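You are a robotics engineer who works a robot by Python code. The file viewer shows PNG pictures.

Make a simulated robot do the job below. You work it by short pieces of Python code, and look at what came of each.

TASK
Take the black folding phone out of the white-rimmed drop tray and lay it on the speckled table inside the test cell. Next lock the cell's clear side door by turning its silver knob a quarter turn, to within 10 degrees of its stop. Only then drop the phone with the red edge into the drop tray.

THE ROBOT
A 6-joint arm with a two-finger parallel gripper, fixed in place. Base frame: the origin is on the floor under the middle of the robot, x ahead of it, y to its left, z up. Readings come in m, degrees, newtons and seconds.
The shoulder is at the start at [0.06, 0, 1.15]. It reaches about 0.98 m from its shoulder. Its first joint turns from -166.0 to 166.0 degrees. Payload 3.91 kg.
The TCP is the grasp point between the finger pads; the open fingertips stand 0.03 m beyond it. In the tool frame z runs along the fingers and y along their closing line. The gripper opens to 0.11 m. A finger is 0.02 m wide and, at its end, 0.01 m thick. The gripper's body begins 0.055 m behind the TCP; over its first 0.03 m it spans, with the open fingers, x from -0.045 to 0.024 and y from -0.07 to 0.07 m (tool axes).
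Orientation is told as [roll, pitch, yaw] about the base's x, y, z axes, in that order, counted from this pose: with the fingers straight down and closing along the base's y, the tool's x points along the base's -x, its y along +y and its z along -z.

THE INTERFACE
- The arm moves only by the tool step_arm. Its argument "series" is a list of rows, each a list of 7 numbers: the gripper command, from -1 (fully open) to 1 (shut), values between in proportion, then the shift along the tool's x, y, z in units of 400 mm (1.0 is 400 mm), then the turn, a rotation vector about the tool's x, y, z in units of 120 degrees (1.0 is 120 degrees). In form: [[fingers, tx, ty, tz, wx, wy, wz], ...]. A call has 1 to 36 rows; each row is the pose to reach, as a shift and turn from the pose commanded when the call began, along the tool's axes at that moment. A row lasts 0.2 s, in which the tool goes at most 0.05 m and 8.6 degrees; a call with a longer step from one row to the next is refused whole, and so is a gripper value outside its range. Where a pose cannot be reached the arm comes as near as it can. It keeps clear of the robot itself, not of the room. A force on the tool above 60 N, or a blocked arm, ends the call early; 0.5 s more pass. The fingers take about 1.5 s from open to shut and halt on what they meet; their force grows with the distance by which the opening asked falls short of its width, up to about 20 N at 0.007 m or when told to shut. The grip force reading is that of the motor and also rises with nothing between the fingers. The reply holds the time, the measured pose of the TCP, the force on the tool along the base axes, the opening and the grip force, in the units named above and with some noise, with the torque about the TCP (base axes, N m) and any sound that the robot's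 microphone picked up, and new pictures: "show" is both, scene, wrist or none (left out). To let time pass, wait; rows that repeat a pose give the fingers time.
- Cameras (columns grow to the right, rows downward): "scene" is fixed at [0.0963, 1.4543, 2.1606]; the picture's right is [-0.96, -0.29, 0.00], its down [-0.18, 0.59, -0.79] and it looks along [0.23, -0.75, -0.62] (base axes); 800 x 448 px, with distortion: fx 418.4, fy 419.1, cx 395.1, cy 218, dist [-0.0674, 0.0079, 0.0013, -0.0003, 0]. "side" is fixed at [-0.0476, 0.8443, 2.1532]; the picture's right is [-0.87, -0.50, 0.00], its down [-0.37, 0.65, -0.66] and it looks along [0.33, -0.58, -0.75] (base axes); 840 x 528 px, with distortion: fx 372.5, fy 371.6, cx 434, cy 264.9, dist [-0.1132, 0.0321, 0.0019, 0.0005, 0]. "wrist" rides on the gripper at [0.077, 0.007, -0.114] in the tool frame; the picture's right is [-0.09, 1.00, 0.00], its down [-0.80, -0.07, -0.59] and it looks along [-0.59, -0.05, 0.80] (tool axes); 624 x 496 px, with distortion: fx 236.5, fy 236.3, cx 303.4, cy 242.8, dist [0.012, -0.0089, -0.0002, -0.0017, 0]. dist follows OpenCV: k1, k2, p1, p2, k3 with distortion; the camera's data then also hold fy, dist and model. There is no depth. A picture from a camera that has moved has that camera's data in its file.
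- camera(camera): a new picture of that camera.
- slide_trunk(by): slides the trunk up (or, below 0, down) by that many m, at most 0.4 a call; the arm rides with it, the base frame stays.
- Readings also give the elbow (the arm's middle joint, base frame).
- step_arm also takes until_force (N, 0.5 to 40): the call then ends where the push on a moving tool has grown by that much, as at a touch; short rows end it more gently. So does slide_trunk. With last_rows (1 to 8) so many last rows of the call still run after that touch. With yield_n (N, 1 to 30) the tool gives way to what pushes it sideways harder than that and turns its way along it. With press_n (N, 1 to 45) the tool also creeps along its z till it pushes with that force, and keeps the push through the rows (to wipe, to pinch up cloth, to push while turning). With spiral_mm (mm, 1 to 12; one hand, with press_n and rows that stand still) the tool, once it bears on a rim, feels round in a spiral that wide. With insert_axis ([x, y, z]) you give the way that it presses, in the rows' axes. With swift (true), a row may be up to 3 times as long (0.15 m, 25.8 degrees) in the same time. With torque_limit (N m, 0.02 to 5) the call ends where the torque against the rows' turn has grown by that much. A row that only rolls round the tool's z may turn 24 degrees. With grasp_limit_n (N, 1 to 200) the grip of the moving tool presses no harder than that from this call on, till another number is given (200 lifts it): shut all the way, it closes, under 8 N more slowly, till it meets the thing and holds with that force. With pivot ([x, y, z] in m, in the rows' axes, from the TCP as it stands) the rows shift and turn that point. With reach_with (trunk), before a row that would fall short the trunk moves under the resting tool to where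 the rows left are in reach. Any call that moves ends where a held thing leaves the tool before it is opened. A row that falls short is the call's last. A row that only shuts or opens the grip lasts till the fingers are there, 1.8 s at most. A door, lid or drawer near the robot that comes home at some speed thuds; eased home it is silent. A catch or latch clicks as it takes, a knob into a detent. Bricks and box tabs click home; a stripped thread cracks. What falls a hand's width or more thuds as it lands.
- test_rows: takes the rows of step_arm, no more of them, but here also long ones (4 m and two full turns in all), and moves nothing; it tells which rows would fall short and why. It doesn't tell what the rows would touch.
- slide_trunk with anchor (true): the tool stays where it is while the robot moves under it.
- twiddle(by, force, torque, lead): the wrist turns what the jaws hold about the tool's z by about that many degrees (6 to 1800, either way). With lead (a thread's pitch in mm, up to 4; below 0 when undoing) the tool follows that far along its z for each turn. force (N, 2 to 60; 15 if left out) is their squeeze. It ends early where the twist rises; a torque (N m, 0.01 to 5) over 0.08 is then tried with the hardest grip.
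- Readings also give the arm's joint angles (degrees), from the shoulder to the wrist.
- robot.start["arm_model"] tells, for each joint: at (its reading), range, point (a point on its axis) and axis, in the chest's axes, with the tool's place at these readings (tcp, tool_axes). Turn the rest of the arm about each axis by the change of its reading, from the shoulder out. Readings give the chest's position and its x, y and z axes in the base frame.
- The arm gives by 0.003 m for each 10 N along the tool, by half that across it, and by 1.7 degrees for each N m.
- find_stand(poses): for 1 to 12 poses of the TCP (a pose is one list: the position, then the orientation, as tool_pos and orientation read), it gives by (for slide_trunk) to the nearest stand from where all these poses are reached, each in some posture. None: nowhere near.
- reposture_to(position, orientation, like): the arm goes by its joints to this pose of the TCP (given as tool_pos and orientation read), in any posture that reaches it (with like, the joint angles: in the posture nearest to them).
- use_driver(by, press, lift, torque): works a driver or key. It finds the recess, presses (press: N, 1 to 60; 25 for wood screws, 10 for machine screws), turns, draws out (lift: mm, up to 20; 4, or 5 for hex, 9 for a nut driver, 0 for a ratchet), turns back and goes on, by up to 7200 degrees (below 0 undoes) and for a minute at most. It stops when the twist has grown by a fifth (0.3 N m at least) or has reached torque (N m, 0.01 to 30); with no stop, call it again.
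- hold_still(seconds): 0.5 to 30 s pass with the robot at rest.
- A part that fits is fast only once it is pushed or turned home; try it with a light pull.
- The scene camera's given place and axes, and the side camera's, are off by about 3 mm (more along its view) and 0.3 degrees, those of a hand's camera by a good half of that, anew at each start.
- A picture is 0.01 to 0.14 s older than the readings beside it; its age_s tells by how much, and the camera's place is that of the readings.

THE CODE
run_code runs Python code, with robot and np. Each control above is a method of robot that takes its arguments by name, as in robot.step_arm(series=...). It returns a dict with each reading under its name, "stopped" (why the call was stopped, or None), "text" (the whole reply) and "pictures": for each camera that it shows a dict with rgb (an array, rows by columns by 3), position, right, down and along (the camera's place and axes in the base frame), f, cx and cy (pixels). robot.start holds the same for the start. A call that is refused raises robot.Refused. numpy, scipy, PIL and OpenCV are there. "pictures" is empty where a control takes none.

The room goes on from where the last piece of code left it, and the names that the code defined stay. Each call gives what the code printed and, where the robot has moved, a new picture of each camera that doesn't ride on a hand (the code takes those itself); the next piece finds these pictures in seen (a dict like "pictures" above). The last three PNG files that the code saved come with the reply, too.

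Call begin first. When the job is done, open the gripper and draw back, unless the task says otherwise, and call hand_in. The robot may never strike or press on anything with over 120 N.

Request:
begin()

```text
The code runs in /workdir/runs/start0.
t: 0.0
tool_pos: [0.3484, 0.0432, 1.5078]
orientation: [-0.1, 0.1, 0.0]
ft_force: [0.1, 0.1, -0.7]
torque: [-0.01, 0.02, 0.02]
opening: 0.11
grip_force: 0.1
joint angles: [-8.7, -11.4, 0.0, 81.2, 0.0, 110.2, 8.7]
elbow: [0.0155, -0.0053, 1.5506]
trunk travel left (down, up): [-0.575, 0.035]
chest position: [0.0011, 0.0004, 1.1495]
chest axes: [[1.0, -0.0002, 0.0], [0.0002, 1.0, 0.0], [0.0, 0.0, 1.0]]
at 0 s; pictures: scene, side
```

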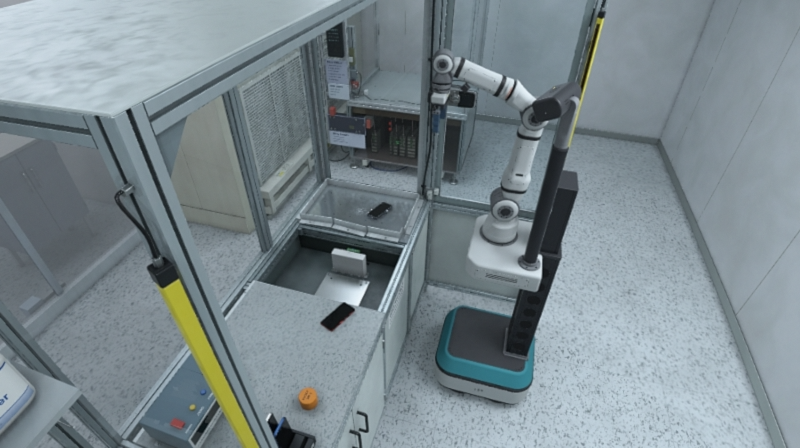

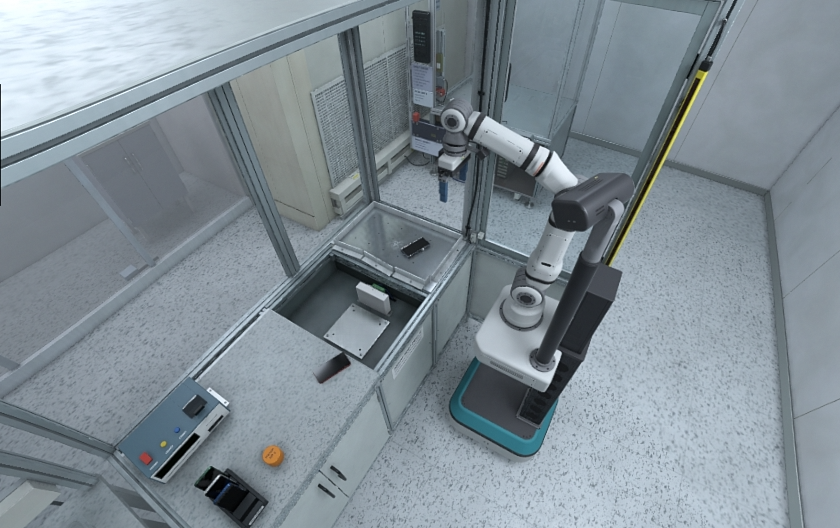

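```python
from PIL import Image
import cv2
print(robot.start.keys())
print(robot.start['arm_model'])
pics={}
for c in ['scene','side','wrist']:
    r=robot.camera(camera=c)
    p=r['pictures'][c]; pics[c]=p
    print(c,{k:v for k,v in p.items() if k!='rgb'})
def save(p,name,box=None,s=2):
    im=Image.fromarray(p['rgb'] if isinstance(p,dict) else p)
    if box: im=im.crop(box)
    im=im.resize((int(im.width*s),int(im.height*s)),Image.LANCZOS)
    im.save(name)
save(pics['scene'],'a.png',(200,0,620,448),3)
save(pics['side'],'b.png',(230,0,680,420),3)
save(pics['wrist'],'c.png',None,2)
```

```text
dict_keys(['stopped', 'text', 't', 'tool_pos', 'orientation', 'ft_force', 'torque', 'opening', 'grip_force', 'joint angles', 'elbow', 'trunk travel left (down, up)', 'chest position', 'chest axes', 'pictures', 'arm_model'])
{'at': [-8.66, -11.45, 0.0, 81.22, 0.0, 110.22, 8.67], 'range': [[-164.0, 164.0], [-84.0, 118.0], [0.0, 0.0], [2.0, 147.0], [-164.0, 164.0], [-115.0, 115.0], [-172.0, 172.0]], 'point': [[0.06, 0.0, -0.1598], [0.06, 0.0, 0.0002], [0.0364, -0.0036, 0.1178], [0.0181, -0.0064, 0.3997], [0.115, 0.0083, 0.4761], [0.3484, 0.0439, 0.5631], [0.3484, 0.0439, 0.4931]], 'axis': [[0.0, 0.0, -1.0], [-0.1506, 0.9886, 0.0], [0.0, 0.0, 0.0], [-0.1506, 0.9886, 0.0], [0.9276, 0.1413, 0.3457], [-0.1505, 0.9886, 0.0], [0.0001, 0.0, -1.0]], 'slides': [False, False, False, False, False, False, False], 'tcp': [0.3485, 0.0439, 0.3581], 'tool_axes': [[-1.0, 0.0002, -0.0001], [0.0002, 1.0, 0.0], [0.0001, 0.0, -1.0]]}
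scene {'position': array([0.0963, 1.4543, 2.1606]), 'right': array([-0.9565, -0.2918,  0.    ]), 'down': array([-0.1797,  0.5893, -0.7877]), 'along': array([ 0.2298, -0.7534, -0.6161]), 'f': 418.4, 'cx': 395.1, 'cy': 218.0, 'fy': 419.1, 'dist': array([-0.0674,  0.0079,  0.0013, -0.0003,  0.    ]), 'model': 'radial', 'age_s': 0.029}
side {'position': array([-0.0476,  0.8443,  2.1532]), 'right': array([-0.8681, -0.4964,  0.    ]), 'down': array([-0.3711,  0.649 , -0.6642]), 'along': array([ 0.3297, -0.5766, -0.7476]), 'f': 372.5, 'cx': 434.0, 'cy': 264.9, 'fy': 371.6, 'dist': array([-0.1132,  0.0321,  0.0019,  0.0005,  0.    ]), 'model': 'radial', 'age_s': 0.032}
wrist {'position': array([0.2719, 0.0499, 1.6233]), 'right': array([ 0.0881,  0.9961, -0.0015]), 'down': array([ 0.8006, -0.07  ,  0.595 ]), 'along': array([ 0.5926, -0.0536, -0.8037]), 'f': 236.5, 'cx': 303.4, 'cy': 242.8, 'fy': 236.3, 'dist': array([ 0.012 , -0.0089, -0.0002, -0.0017,  0.    ]), 'model': 'radial', 'age_s': 0.035}
at 0 s; pictures: a.png, b.png, c.png
```

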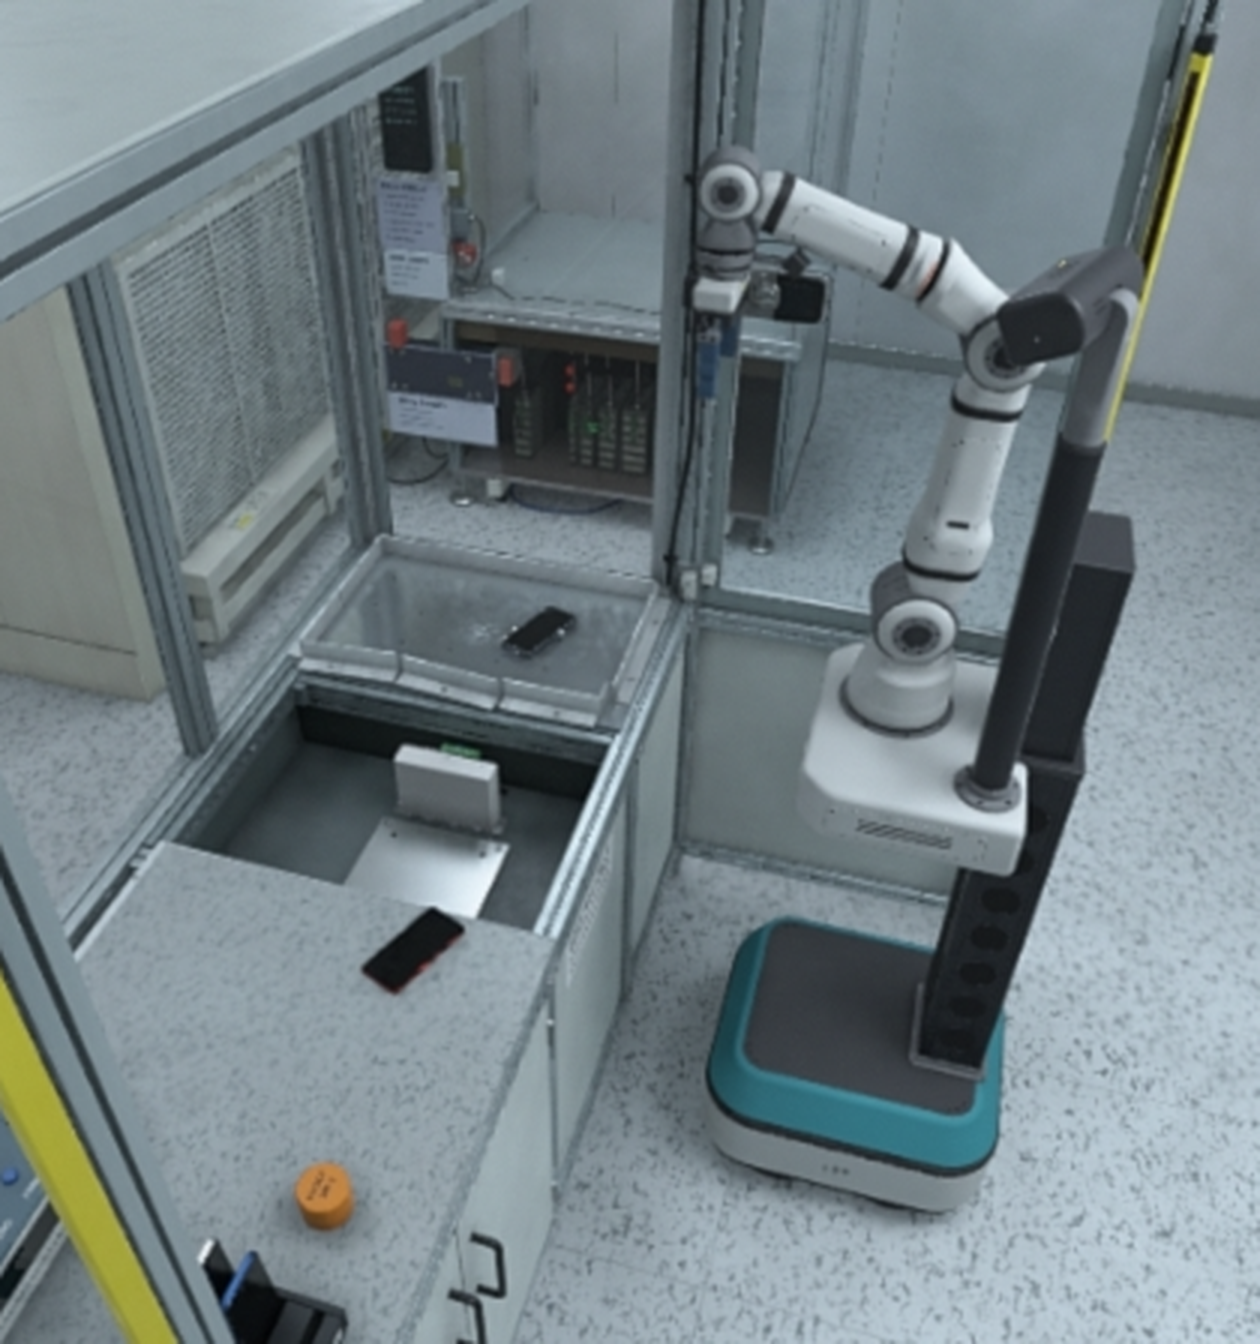

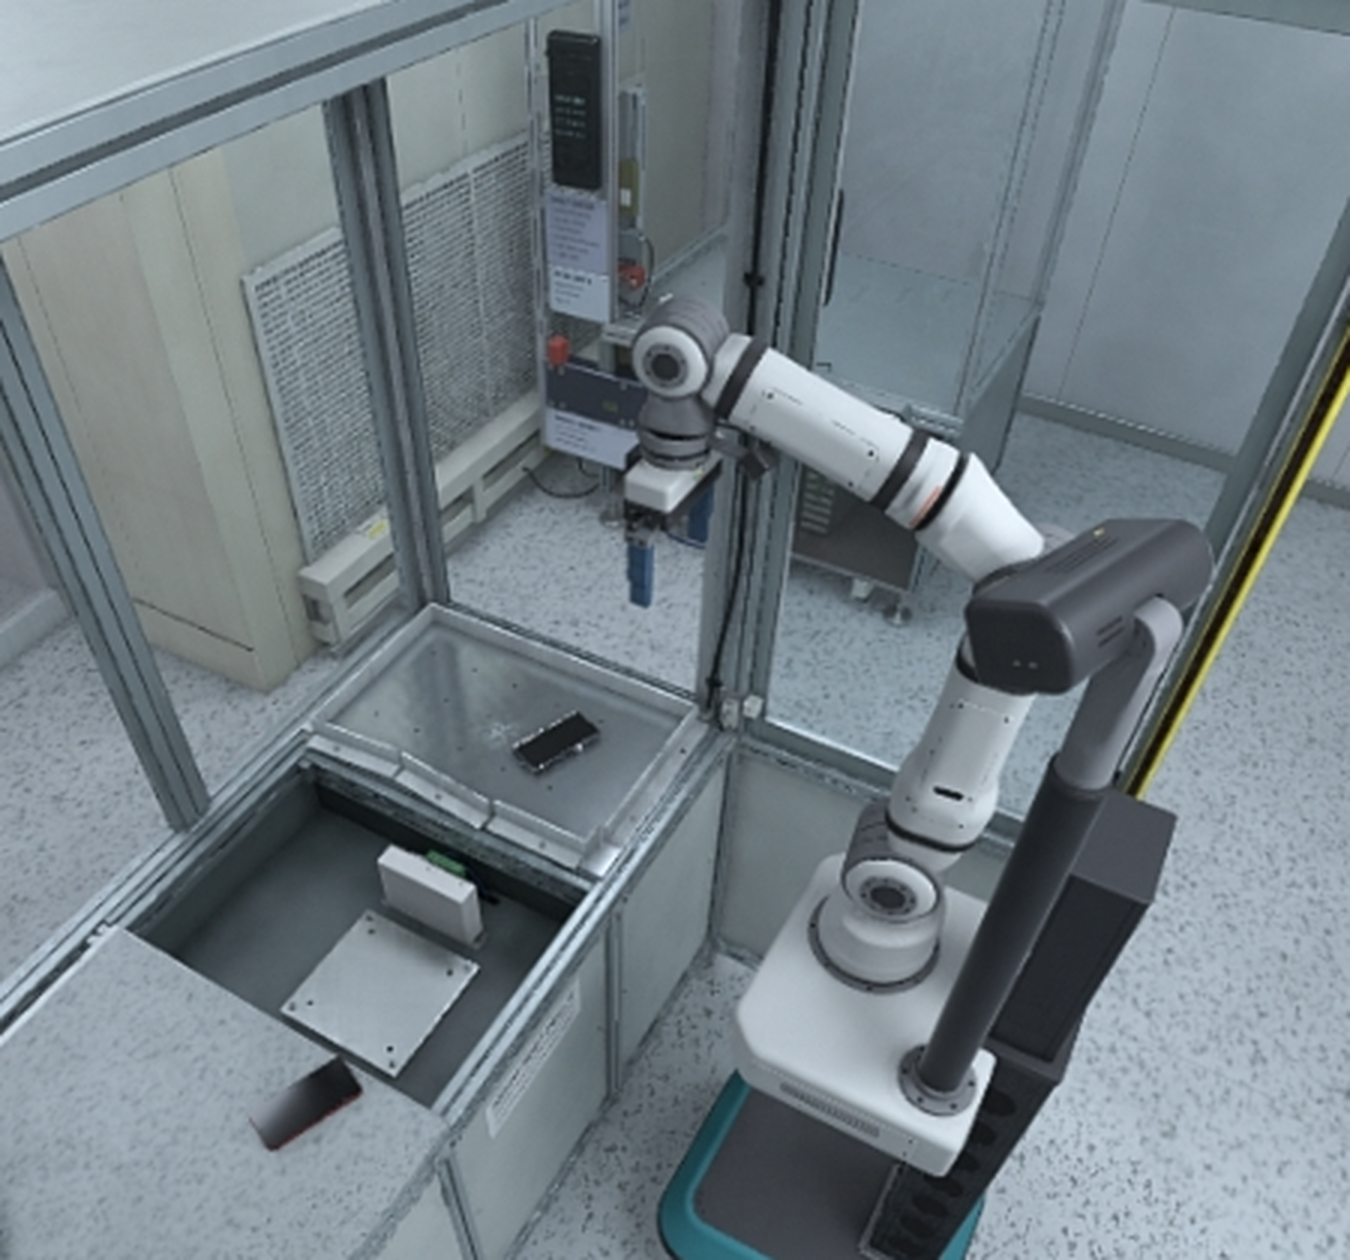

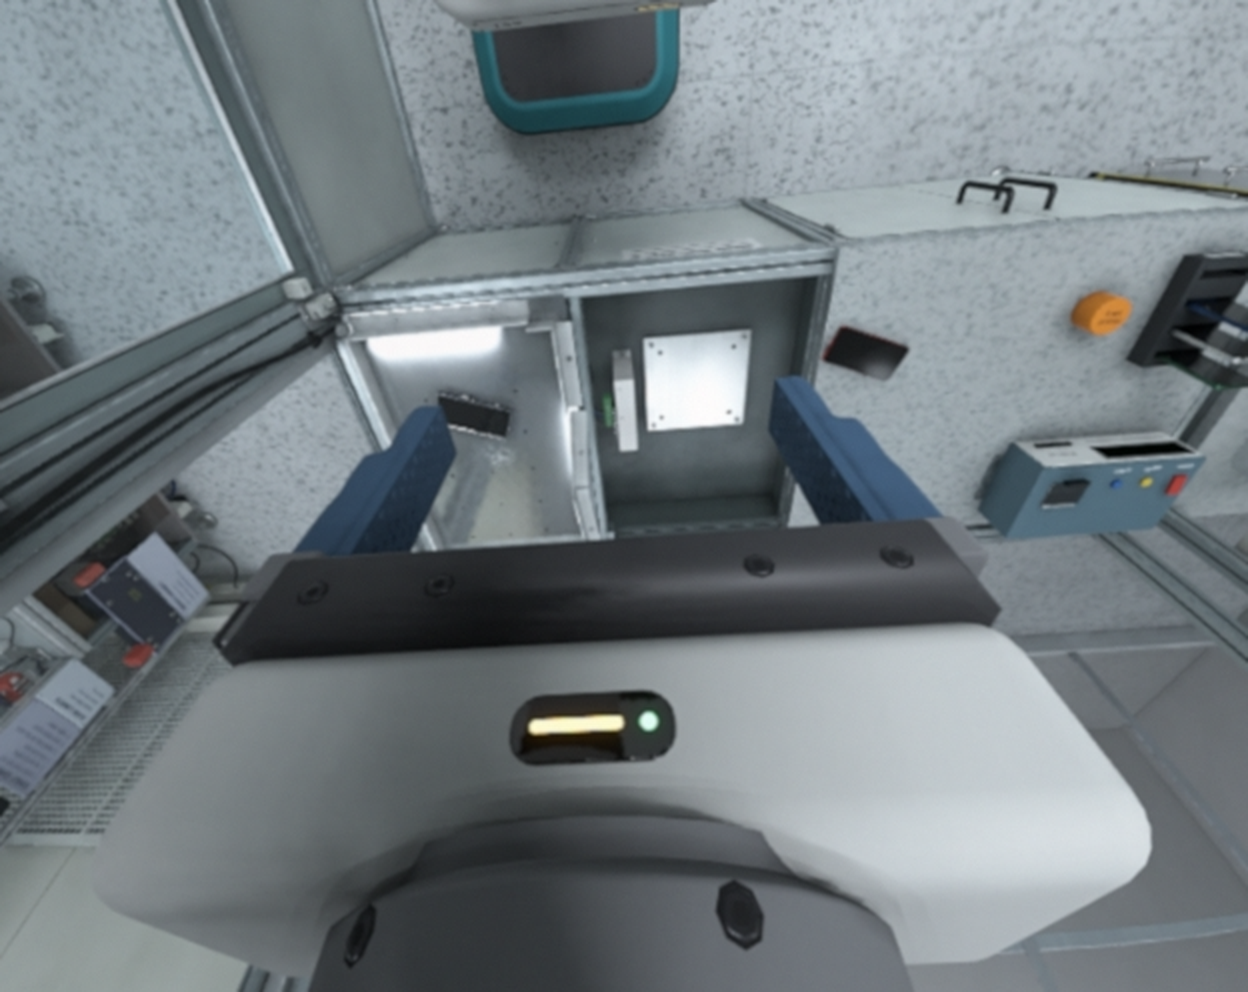

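```python
from scipy.spatial.transform import Rotation as Rot
def K(p): return np.array([[p['f'],0,p['cx']],[0,p.get('fy',p['f']),p['cy']],[0,0,1.]])
def Rc(p): return np.array([p['right'],p['down'],p['along']])
def ray(p,uv):
    n=cv2.undistortPointsIter(np.array([[uv]],float),K(p),np.array(p['dist']),None,None,(3,100,1e-9))[0,0]
    d=Rc(p).T@np.array([n[0],n[1],1]); return np.array(p['position']),d/np.linalg.norm(d)
def proj(p,X):
    X=np.atleast_2d(np.array(X,float))
    Xc=(X-p['position'])@Rc(p).T
    uv,_=cv2.projectPoints(Xc,np.zeros(3),np.zeros(3),K(p),np.array(p['dist']))
    return uv[:,0,:]
def tri(*obs):
    A=np.zeros((3,3));b=np.zeros(3);rs=[]
    for p,uv in obs:
        o,d=ray(p,uv);M=np.eye(3)-np.outer(d,d);A+=M;b+=M@o;rs.append((o,M))
    X=np.linalg.solve(A,b)
    return X.round(4),[round(float(np.linalg.norm(M@(X-o))),4) for o,M in rs]
def onplane(p,uv,ax,val):
    o,d=ray(p,uv);return (o+d*(val-o[ax])/d[ax]).round(4)
def A(x,y): return (pics['scene'],(200+x/3-.33,y/3-.33))
def B(x,y): return (pics['side'],(230+x/3-.33,y/3-.33))
def C(x,y): return (pics['wrist'],(x/2-.25,y/2-.25))
print('black',tri(A(539,631),B(556,741),C(475,415)))
print('red',tri(A(414,949),B(306,1104),C(866,353)))
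print('knob1',tri(A(688,583),B(730,711),C(319,310)))
print('knob2',tri(A(709,573),B(753,705),C(297,288)))
print('table corner',tri(A(556,938),B(447,1120),C(838,243)))
print('tray far corner',tri(A(385,538),B(432,606)))
print('tray near corner',tri(A(658,585),B(697,708),C(340,335)))
print('tray corner',tri(A(303,642),B(312,715)))
print('orange',tri(A(325,1185),C(1107,315)))
print('hand',tri(A(708,397),B(641,604)))
```

```text
black (array([ 0.6951, -0.2512,  0.8002]), [0.0102, 0.0066, 0.0098])
red (array([0.6292, 0.4794, 0.8044]), [0.008, 0.0044, 0.0067])
knob1 (array([ 0.4677, -0.4485,  0.8201]), [0.01, 0.0062, 0.0056])
knob2 (array([ 0.4274, -0.4481,  0.852 ]), [0.0117, 0.0066, 0.0076])
table corner (array([0.4522, 0.3994, 0.7977]), [0.0088, 0.005, 0.0129])
tray far corner (array([ 1.0988, -0.455 ,  0.7983]), [0.0021, 0.0021])
tray near corner (array([ 0.5198, -0.4361,  0.8117]), [0.0124, 0.0026, 0.0113])
tray corner (array([ 1.1066, -0.1081,  0.7916]), [0.0006, 0.0006])
orange (array([0.5829, 0.8439, 0.8374]), [0.006, 0.006])
hand (array([0.3573, 0.085 , 1.4704]), [0.0032, 0.0032])
at 0 s; pictures: none, as the robot has not moved
```

```python
R0=np.diag([-1.,1,-1])
def Rof(o): return Rot.from_euler('xyz',o,degrees=True).as_matrix()@R0
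def Oof(R): return Rot.from_matrix(R@R0.T).as_euler('xyz',degrees=True)
S={'r':robot.start,'g':-1.0}
def upd(r):
    S['r']=r; return r
def cur(): 
    r=S['r']; return np.array(r['tool_pos']),Rof(r['orientation'])
def rows_to(P,R=None,g=None,step=0.04,astep=7.,p0=None,Rs=None):
    if p0 is None: p0,Rs=cur()
    if R is None: R=Rs
    if g is None: g=S['g']
    d=Rs.T@(np.array(P)-p0); w=Rot.from_matrix(Rs.T@R).as_rotvec(degrees=True)
    n=max(1,int(np.ceil(max(np.linalg.norm(d)/step,np.linalg.norm(w)/astep))))
    return [[g]+list(d*k/n/0.4)+list(w*k/n/120) for k in range(1,n+1)]
def brief(r):
    print('t',r['t'],'pos',r['tool_pos'],'ori',r['orientation'],'F',r['ft_force'],'T',r['torque'],'open',r['opening'],'gf',r['grip_force'],'stopped',r['stopped'])
    print('   q',r['joint angles'],'elbow',r['elbow'],'chest',r['chest position'][2], {k:r[k] for k in r if 'sound' in k or 'heard' in k})
def move(P,o=None,g=None,step=0.04,astep=7.,test=True,**kw):
    R=None if o is None else (o if np.ndim(o)==2 else Rof(o))
    if g is not None: S['g']=g
    rows=rows_to(P,R,g,step,astep)
    assert len(rows)<=36,len(rows)
    r=upd(robot.step_arm(series=rows,**kw)); brief(r); return r
def test(P,o=None):
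    R=None if o is None else (o if np.ndim(o)==2 else Rof(o))
    rows=rows_to(P,R)
    if len(rows)>36: rows=rows_to(P,R,step=0.08,astep=14)
    r=robot.test_rows(series=rows); print(r['text']); return r
def wr():
    r=robot.camera(camera='wrist'); return r['pictures']['wrist']
def cam(c):
    return robot.camera(camera=c)['pictures'][c]
print(tri(A(0,215),B(0,150)))
print(robot.find_stand(poses=[[0.695,-0.25,0.82,0,0,0],[0.63,0.48,0.82,0,0,0],[0.5,-0.2,1.15,0,0,0]])['text'])
test([0.45,-0.15,1.2],[0,0,0])
```

```text
(array([ 1.5814, -0.1867,  1.5751]), [0.0726, 0.0726])
by: None
every row is in reach
at 0 s; pictures: scene, side
```

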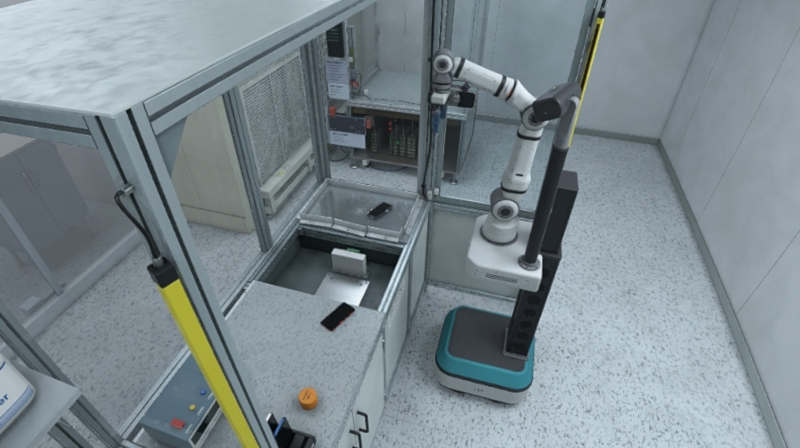

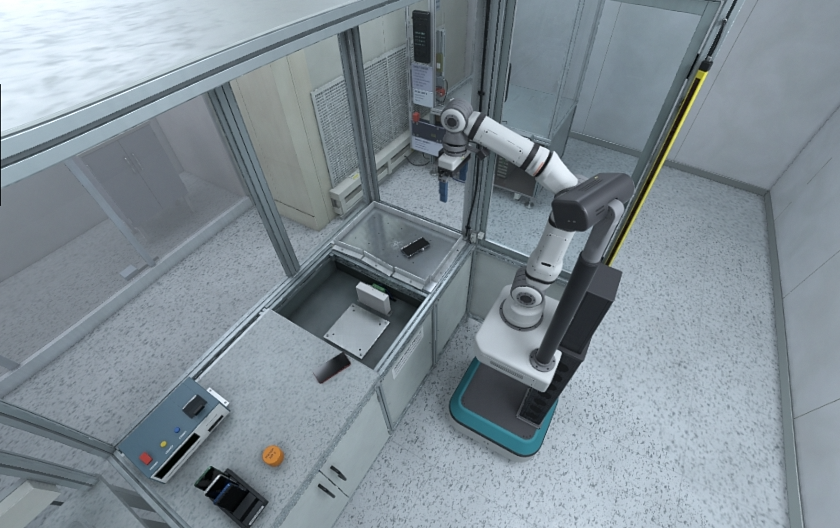

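```python
for ps in [[0.695,-0.25,0.82,0,0,0],[0.63,0.48,0.82,0,0,0],[0.695,-0.25,0.82,0,0,90],[0.63,0.48,0.82,0,0,90],[0.63,0.48,0.82,0,-15,30],[0.55,0.5,0.82,0,0,0]]:
    print(ps,robot.find_stand(poses=[ps])['text'])
r=move([0.48,-0.18,1.15],[0,0,0])
w1=wr(); save(w1,'c.png',(0,0,624,300),2.5)
```

```text
[0.695, -0.25, 0.82, 0, 0, 0] by: -0.1
[0.63, 0.48, 0.82, 0, 0, 0] by: None
[0.695, -0.25, 0.82, 0, 0, 90] by: -0.1
[0.63, 0.48, 0.82, 0, 0, 90] by: None
[0.63, 0.48, 0.82, 0, -15, 30] by: -0.1
[0.55, 0.5, 0.82, 0, 0, 0] by: -0.1
t 2.9 pos [0.481, -0.1778, 1.1507] ori [0.0, 0.2, 0.0] F [-0.2, -0.1, 0.5] T [-0.01, 0.03, -0.02] open 0.11 gf 0.1 stopped None
   q [23.1, 13.3, 0.0, 110.6, 0.1, 56.2, -23.1] elbow [0.1765, -0.0519, 1.5312] chest 1.1496 {}
at 3 s; pictures: scene, side, c.png
```

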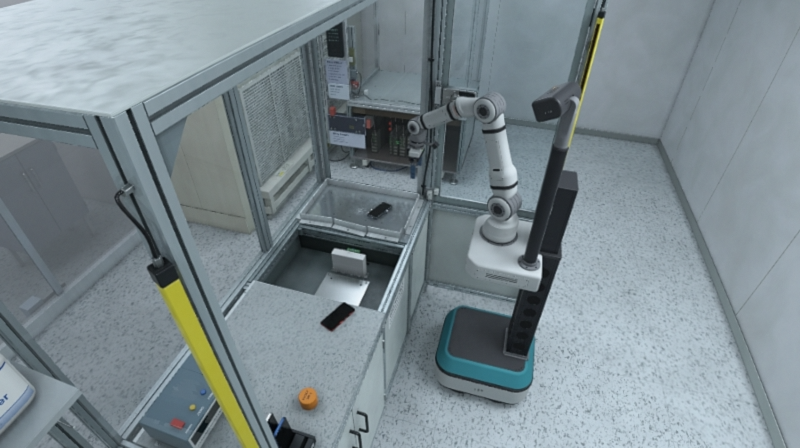

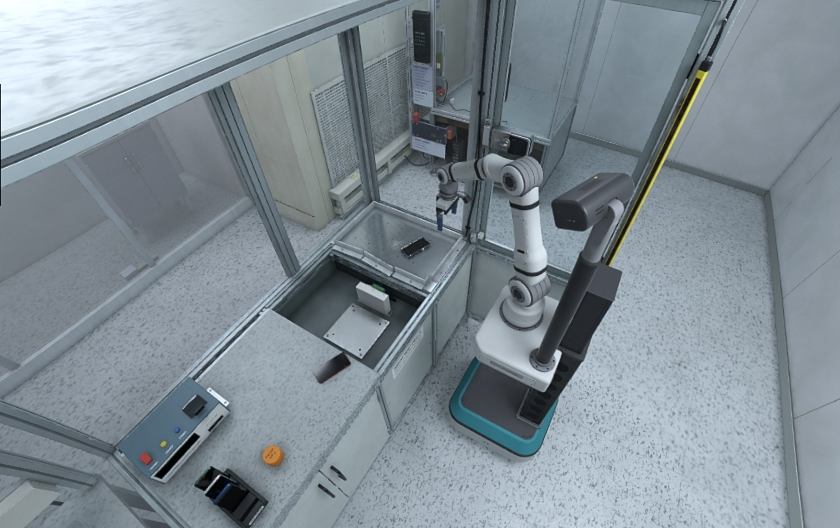

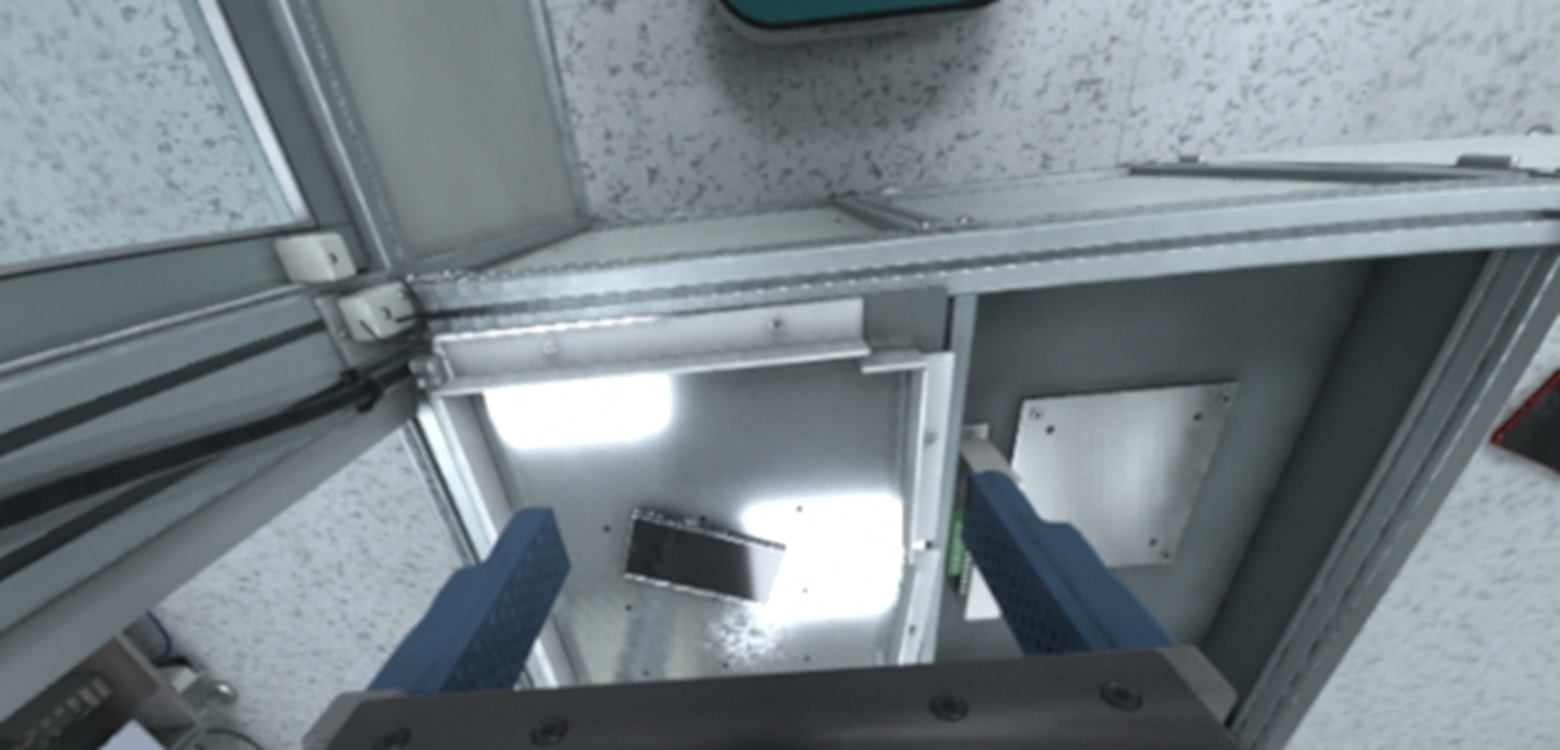

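```python
sc=cam('scene'); sd=cam('side')
save(sc,'a.png',(410,50,520,150),9)
save(sd,'b.png',(455,90,565,190),9)
```

```text
at 3 s; pictures: a.png, b.png
```

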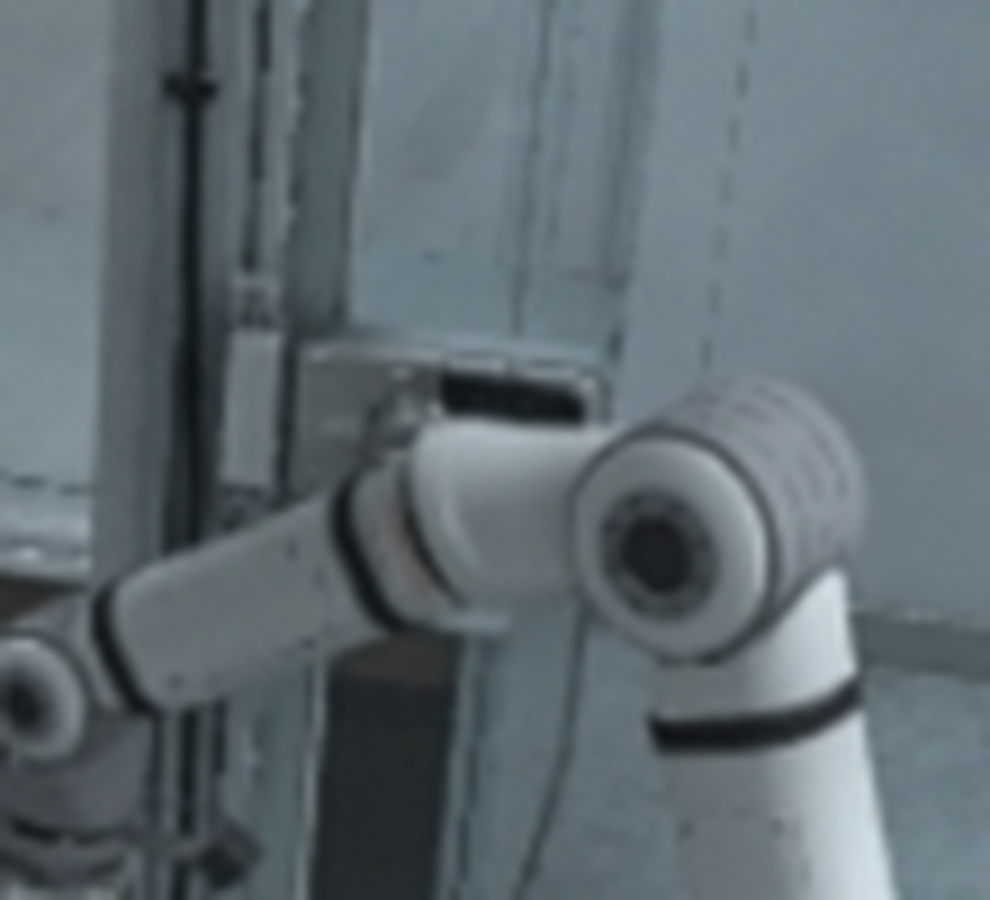

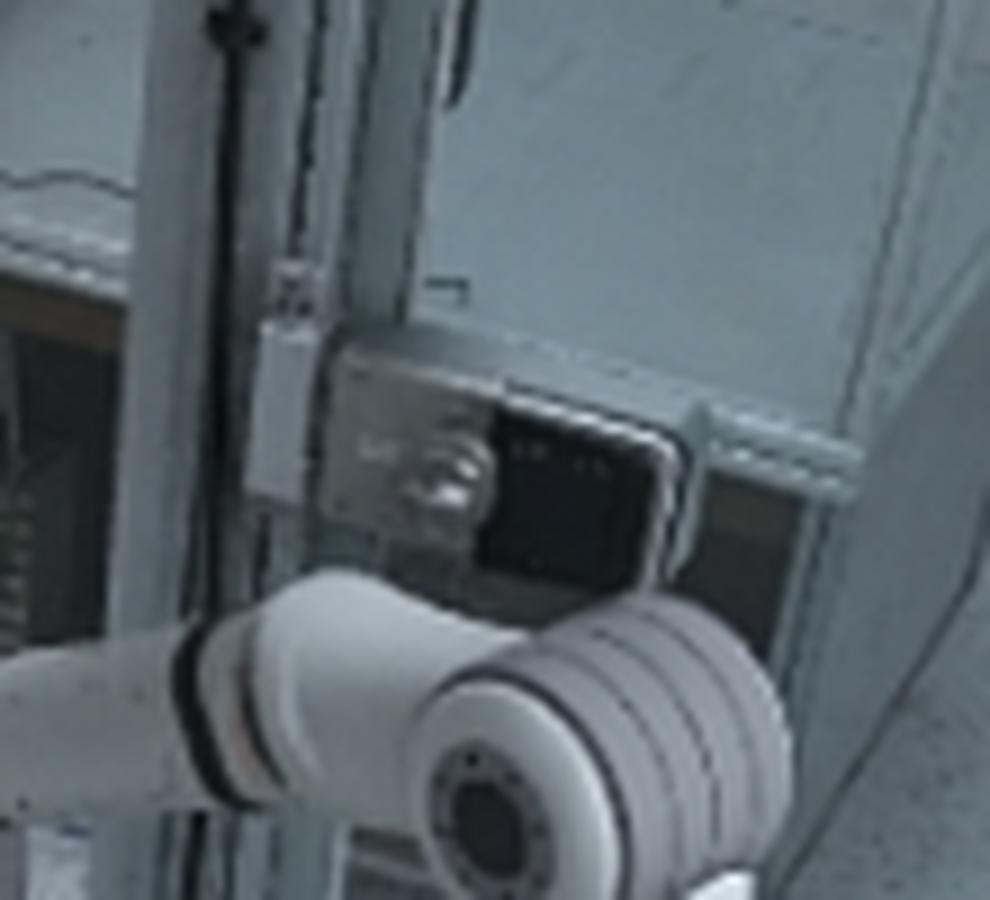

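```python
print('knob',tri((sc,(455,98)),(sd,(504.5,143.5))))
r=upd(robot.slide_trunk(by=-0.1)); brief(r)
r=move([0.64,-0.23,0.98],[0,0,0])
w2=wr(); save(w2,'a.png',(112,0,512,280),3.5)
r=move([0.68,-0.22,0.96],[0,0,-80])
w3=wr(); save(w3,'b.png',(112,0,512,280),3.5)
```

```text
knob (array([ 0.3759, -0.4567,  1.3866]), [0.0066, 0.0066])
t 4.7 pos [0.4803, -0.1785, 1.0519] ori [-0.1, 0.1, 0.0] F [-0.9, -0.4, 0.3] T [0.0, 0.01, -0.04] open 0.11 gf 0.1 stopped None
   q [23.0, 13.3, 0.0, 110.8, 0.0, 55.9, -23.0] elbow [0.1793, -0.0481, 1.4288] chest 1.0527 {}
t 6.1 pos [0.641, -0.2287, 0.979] ori [0.2, 0.0, 0.0] F [0.9, 0.1, 0.3] T [-0.03, 0.01, 0.02] open 0.11 gf 0.0 stopped None
   q [21.6, 39.8, 0.0, 80.1, 0.3, 60.2, -21.8] elbow [0.3262, -0.1049, 1.3338] chest 1.0527 {}
t 9.0 pos [0.6789, -0.2207, 0.961] ori [0.3, 0.2, -79.9] F [0.1, 0.4, 0.0] T [-0.02, 0.01, -0.02] open 0.11 gf 0.0 stopped None
   q [19.8, 45.5, 0.0, 72.4, 0.4, 61.9, 59.9] elbow [0.3532, -0.1059, 1.3055] chest 1.0527 {}
at 9 s; pictures: scene, side, a.png, b.png
```

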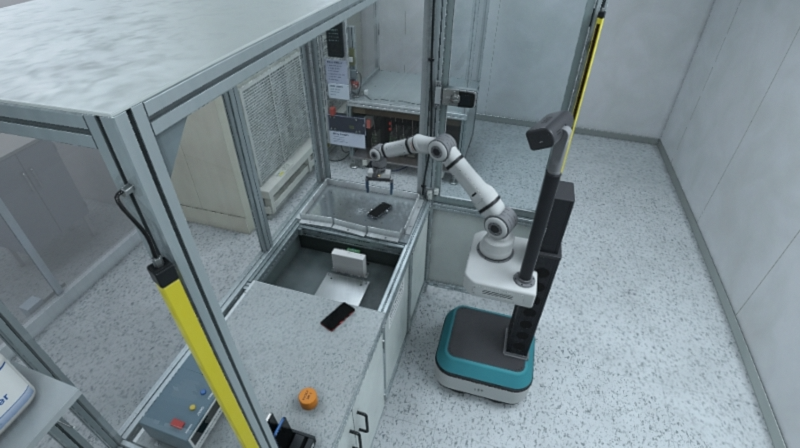

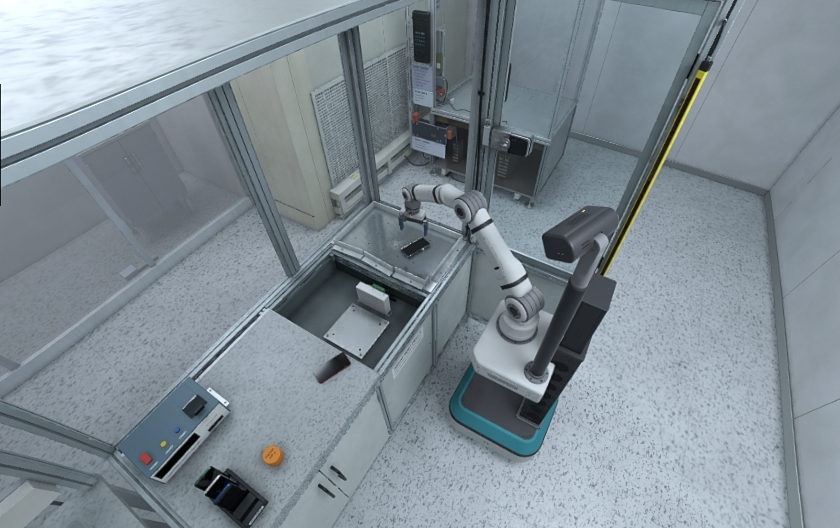

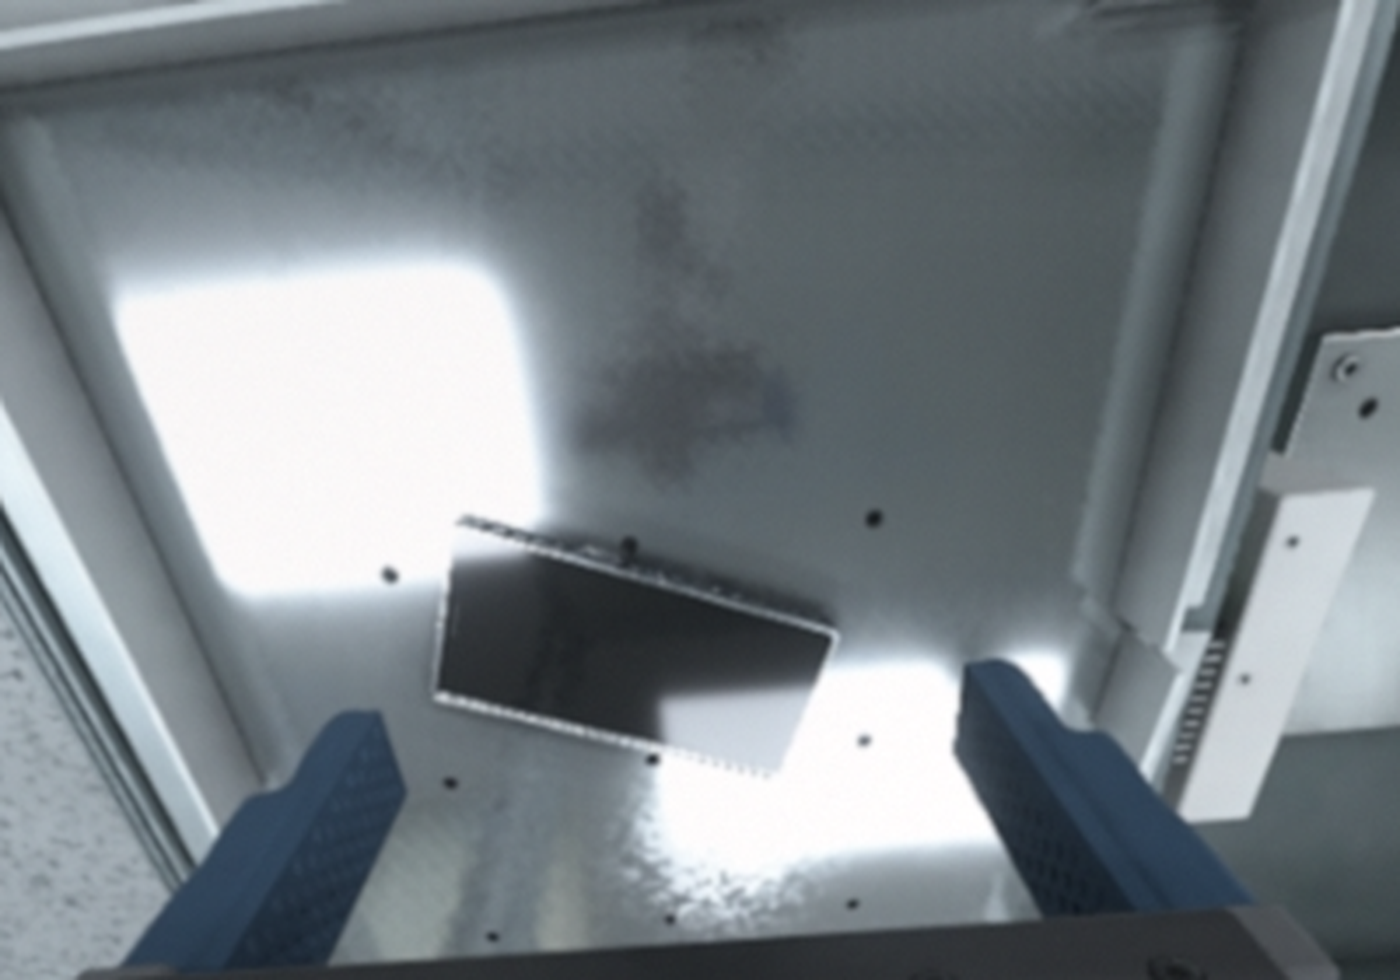

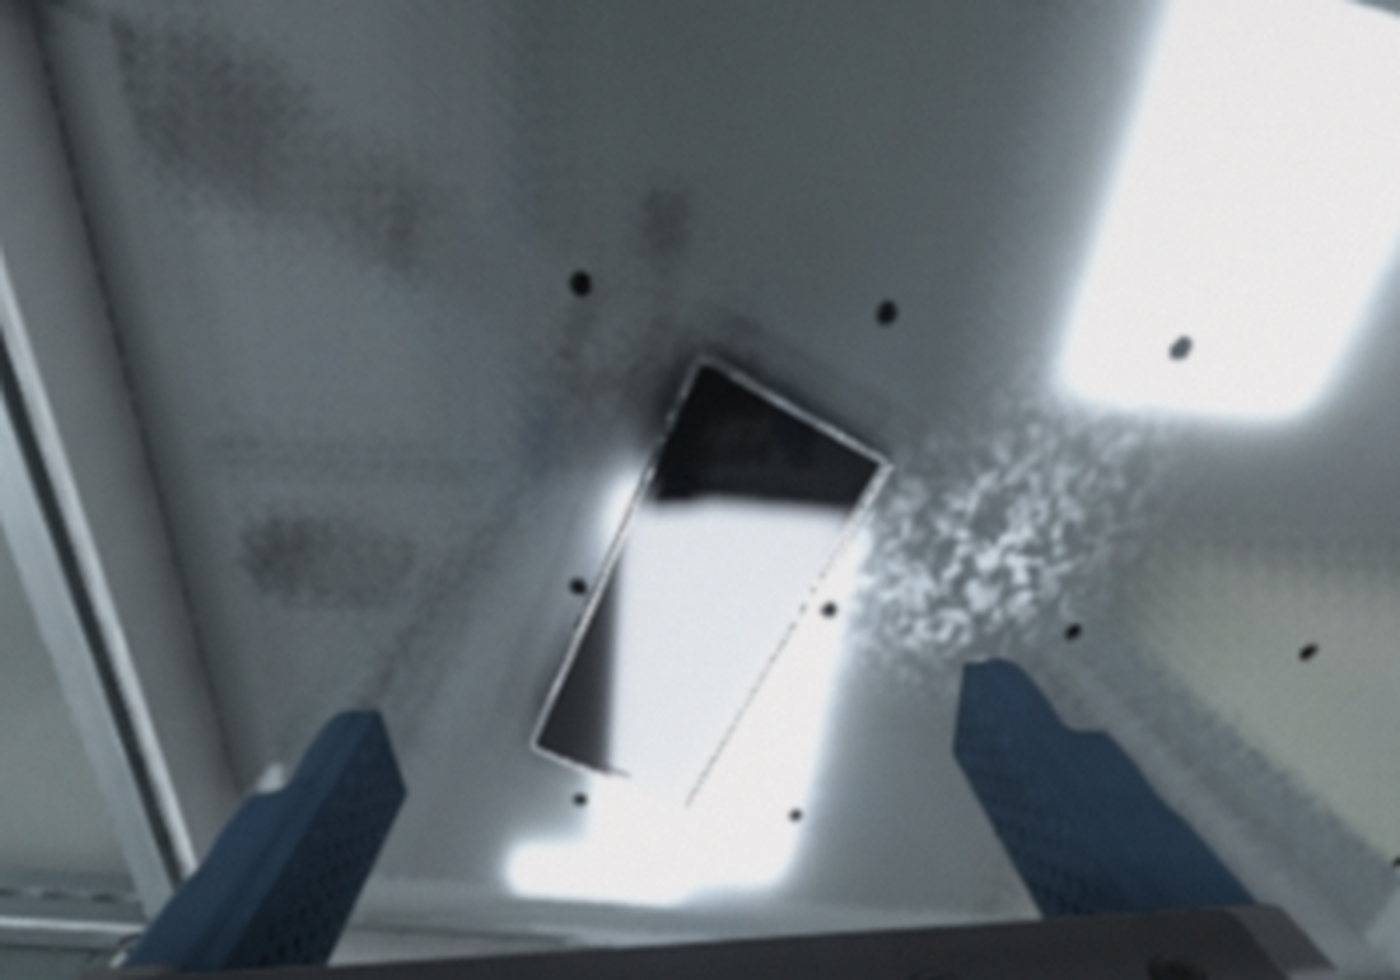

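```python
def Z(p,box,s): 
    return lambda x,y:(p,(box[0]+(x+.5)/s-.5,box[1]+(y+.5)/s-.5))
a=Z(w2,(112,0),3.5); b=Z(w3,(112,0),3.5); c=Z(w1,(0,0),2.5)
cs=[tri(a(839,632),b(700,354)),tri(a(778,777),b(893,464)),tri(a(433,699),b(686,808)),tri(a(458,520),b(529,746))]
for x in cs: print(x)
Cn=np.array([x[0] for x in cs]); print(Cn.mean(0),[np.linalg.norm(Cn[i]-Cn[i-1]) for i in range(4)])
for o in [(a(874,518),b(581,283),c(799,509)),(a(864,740),b(886,313),c(805,590)),(a(852,904),b(1181,348),c(807,658)),(a(629,546),b(578,586)),(a(652,760),b(829,609)),(a(670,919),b(1073,632)),(a(390,575),b(580,799),c(606,528)),(a(450,783),b(796,815),c(628,607))]:
    print(tri(*o))
```

```text
(array([ 0.6831, -0.1705,  0.803 ]), [0.0007, 0.0007])
(array([ 0.745 , -0.1937,  0.8003]), [0.0001, 0.0001])
(array([ 0.6943, -0.3227,  0.8057]), [0.0013, 0.0013])
(array([ 0.6328, -0.2991,  0.805 ]), [0.0003, 0.0003])
[ 0.6888 -0.2465  0.8035] [np.float64(0.13810159303932737), np.float64(0.06615995767834193), np.float64(0.13871067010147414), np.float64(0.0658763994158758)]
(array([ 0.648 , -0.1574,  0.7894]), [0.0005, 0.0006, 0.0003])
(array([ 0.7364, -0.1563,  0.7896]), [0.0007, 0.0004, 0.0003])
(array([ 0.8273, -0.1574,  0.7872]), [0.0005, 0.0005, 0.0003])
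(array([ 0.6492, -0.2436,  0.7914]), [0.0009, 0.0009])
(array([ 0.7376, -0.2446,  0.7899]), [0.0009, 0.0009])
(array([ 0.8269, -0.2453,  0.7895]), [0.0005, 0.0005])
(array([ 0.652 , -0.3325,  0.7891]), [0.0011, 0.0011, 0.001])
(array([ 0.7416, -0.3327,  0.7889]), [0.0006, 0.0008, 0.0006])
at 9 s; pictures: none, as the robot has not moved
```

```python
for uv in [(334,1058),(362,1090),(275,1150),(251,1118)]:
    print(onplane(*B(*uv),2,0.805))
def pose(psi,lean):  # lean>0: fingers point toward heading psi
    return [0,-lean,psi]
print(Rof(pose(60,20)))
for P in [(0.54,0.66),(0.54,0.63),(0.53,0.60)]:
    for lean in [15,20,25,30]:
        for psi in [60,75]:
            f=robot.find_stand(poses=[[P[0],P[1],0.83]+pose(psi,lean),[P[0],P[1],0.90]+pose(psi,lean)])
            print(P,lean,psi,f['text'])
```

```text
[0.6385 0.4028 0.805 ]
[0.5763 0.4213 0.805 ]
[0.6211 0.5461 0.805 ]
[0.6776 0.5282 0.805 ]
[[-0.46984631 -0.8660254   0.17101007]
 [-0.81379768  0.5         0.29619813]
 [-0.34202014  0.         -0.93969262]]
(0.54, 0.66) 15 60 by: None
(0.54, 0.66) 15 75 by: None
(0.54, 0.66) 20 60 by: None
(0.54, 0.66) 20 75 by: None
(0.54, 0.66) 25 60 by: 0.0
(0.54, 0.66) 25 75 by: None
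(0.54, 0.66) 30 60 by: 0.0
(0.54, 0.66) 30 75 by: 0.0
(0.54, 0.63) 15 60 by: None
(0.54, 0.63) 15 75 by: None
(0.54, 0.63) 20 60 by: 0.0
(0.54, 0.63) 20 75 by: 0.0
(0.54, 0.63) 25 60 by: 0.0
(0.54, 0.63) 25 75 by: 0.0
(0.54, 0.63) 30 60 by: 0.0
(0.54, 0.63) 30 75 by: 0.0
(0.53, 0.6) 15 60 by: 0.0
(0.53, 0.6) 15 75 by: 0.0
(0.53, 0.6) 20 60 by: 0.0
(0.53, 0.6) 20 75 by: 0.0
(0.53, 0.6) 25 60 by: 0.0
(0.53, 0.6) 25 75 by: 0.0
(0.53, 0.6) 30 60 by: 0.0
(0.53, 0.6) 30 75 by: 0.0
at 9 s; pictures: scene, side
```

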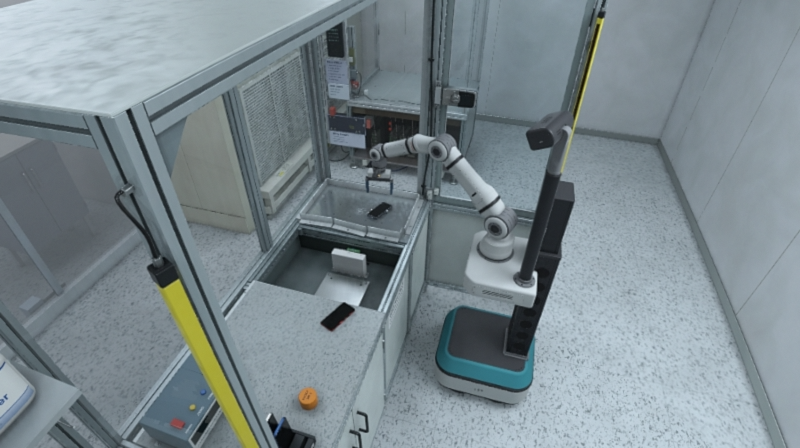

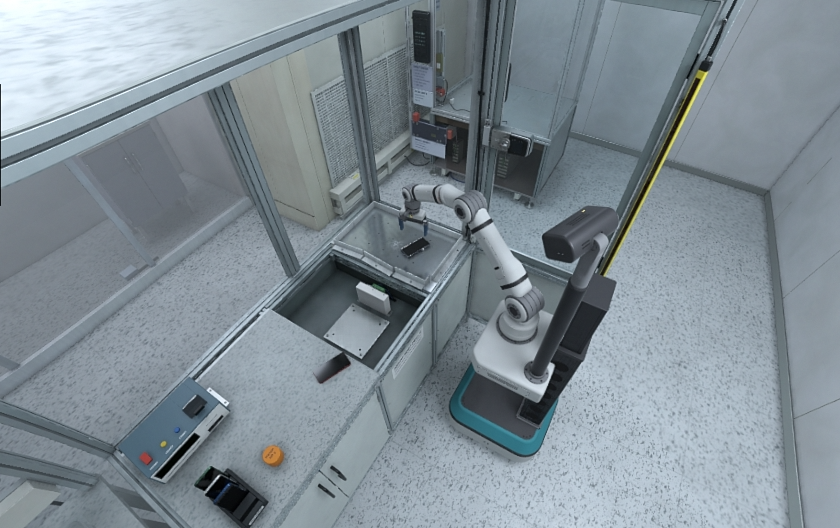

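```python
r=move([0.66,-0.23,0.98],[0,0,0])
Rg=Rof(pose(68.6,20)); zc=Rg[:,2]
Pc=np.array([0.6888,-0.2465,0.796])
Pg=Pc-0.026*zc; print(Pg)
test(Pg+[0,0,0.09],Rg)
r=move(Pg+[0,0,0.09],Rg)
w4=wr(); save(w4,'a.png',(112,0,512,280),3.5)
print(proj(w4,Cn))
```

```text
t 11.8 pos [0.6602, -0.2306, 0.98] ori [-0.2, 0.2, -0.1] F [0.1, -0.1, -0.3] T [-0.01, 0.01, -0.01] open 0.11 gf 0.0 stopped None
   q [20.9, 42.4, 0.0, 75.0, -0.3, 62.6, -20.7] elbow [0.3371, -0.1065, 1.3219] chest 1.0527 {}
[ 0.68555532 -0.25477944  0.82043201]
every row is in reach
t 14.5 pos [0.6861, -0.2543, 0.9096] ori [-0.1, -19.9, 68.7] F [0.6, -0.2, 0.3] T [-0.01, 0.01, 0.0] open 0.11 gf 0.1 stopped None
   q [28.0, 53.2, 0.0, 67.9, 22.4, 63.0, -107.7] elbow [0.3643, -0.1608, 1.2608] chest 1.0527 {}
[[336.30562076 191.37496148]
 [276.75134845 194.86499088]
 [236.92642149  39.68669881]
 [344.14765532  26.37404402]]
at 15 s; pictures: scene, side, a.png
```

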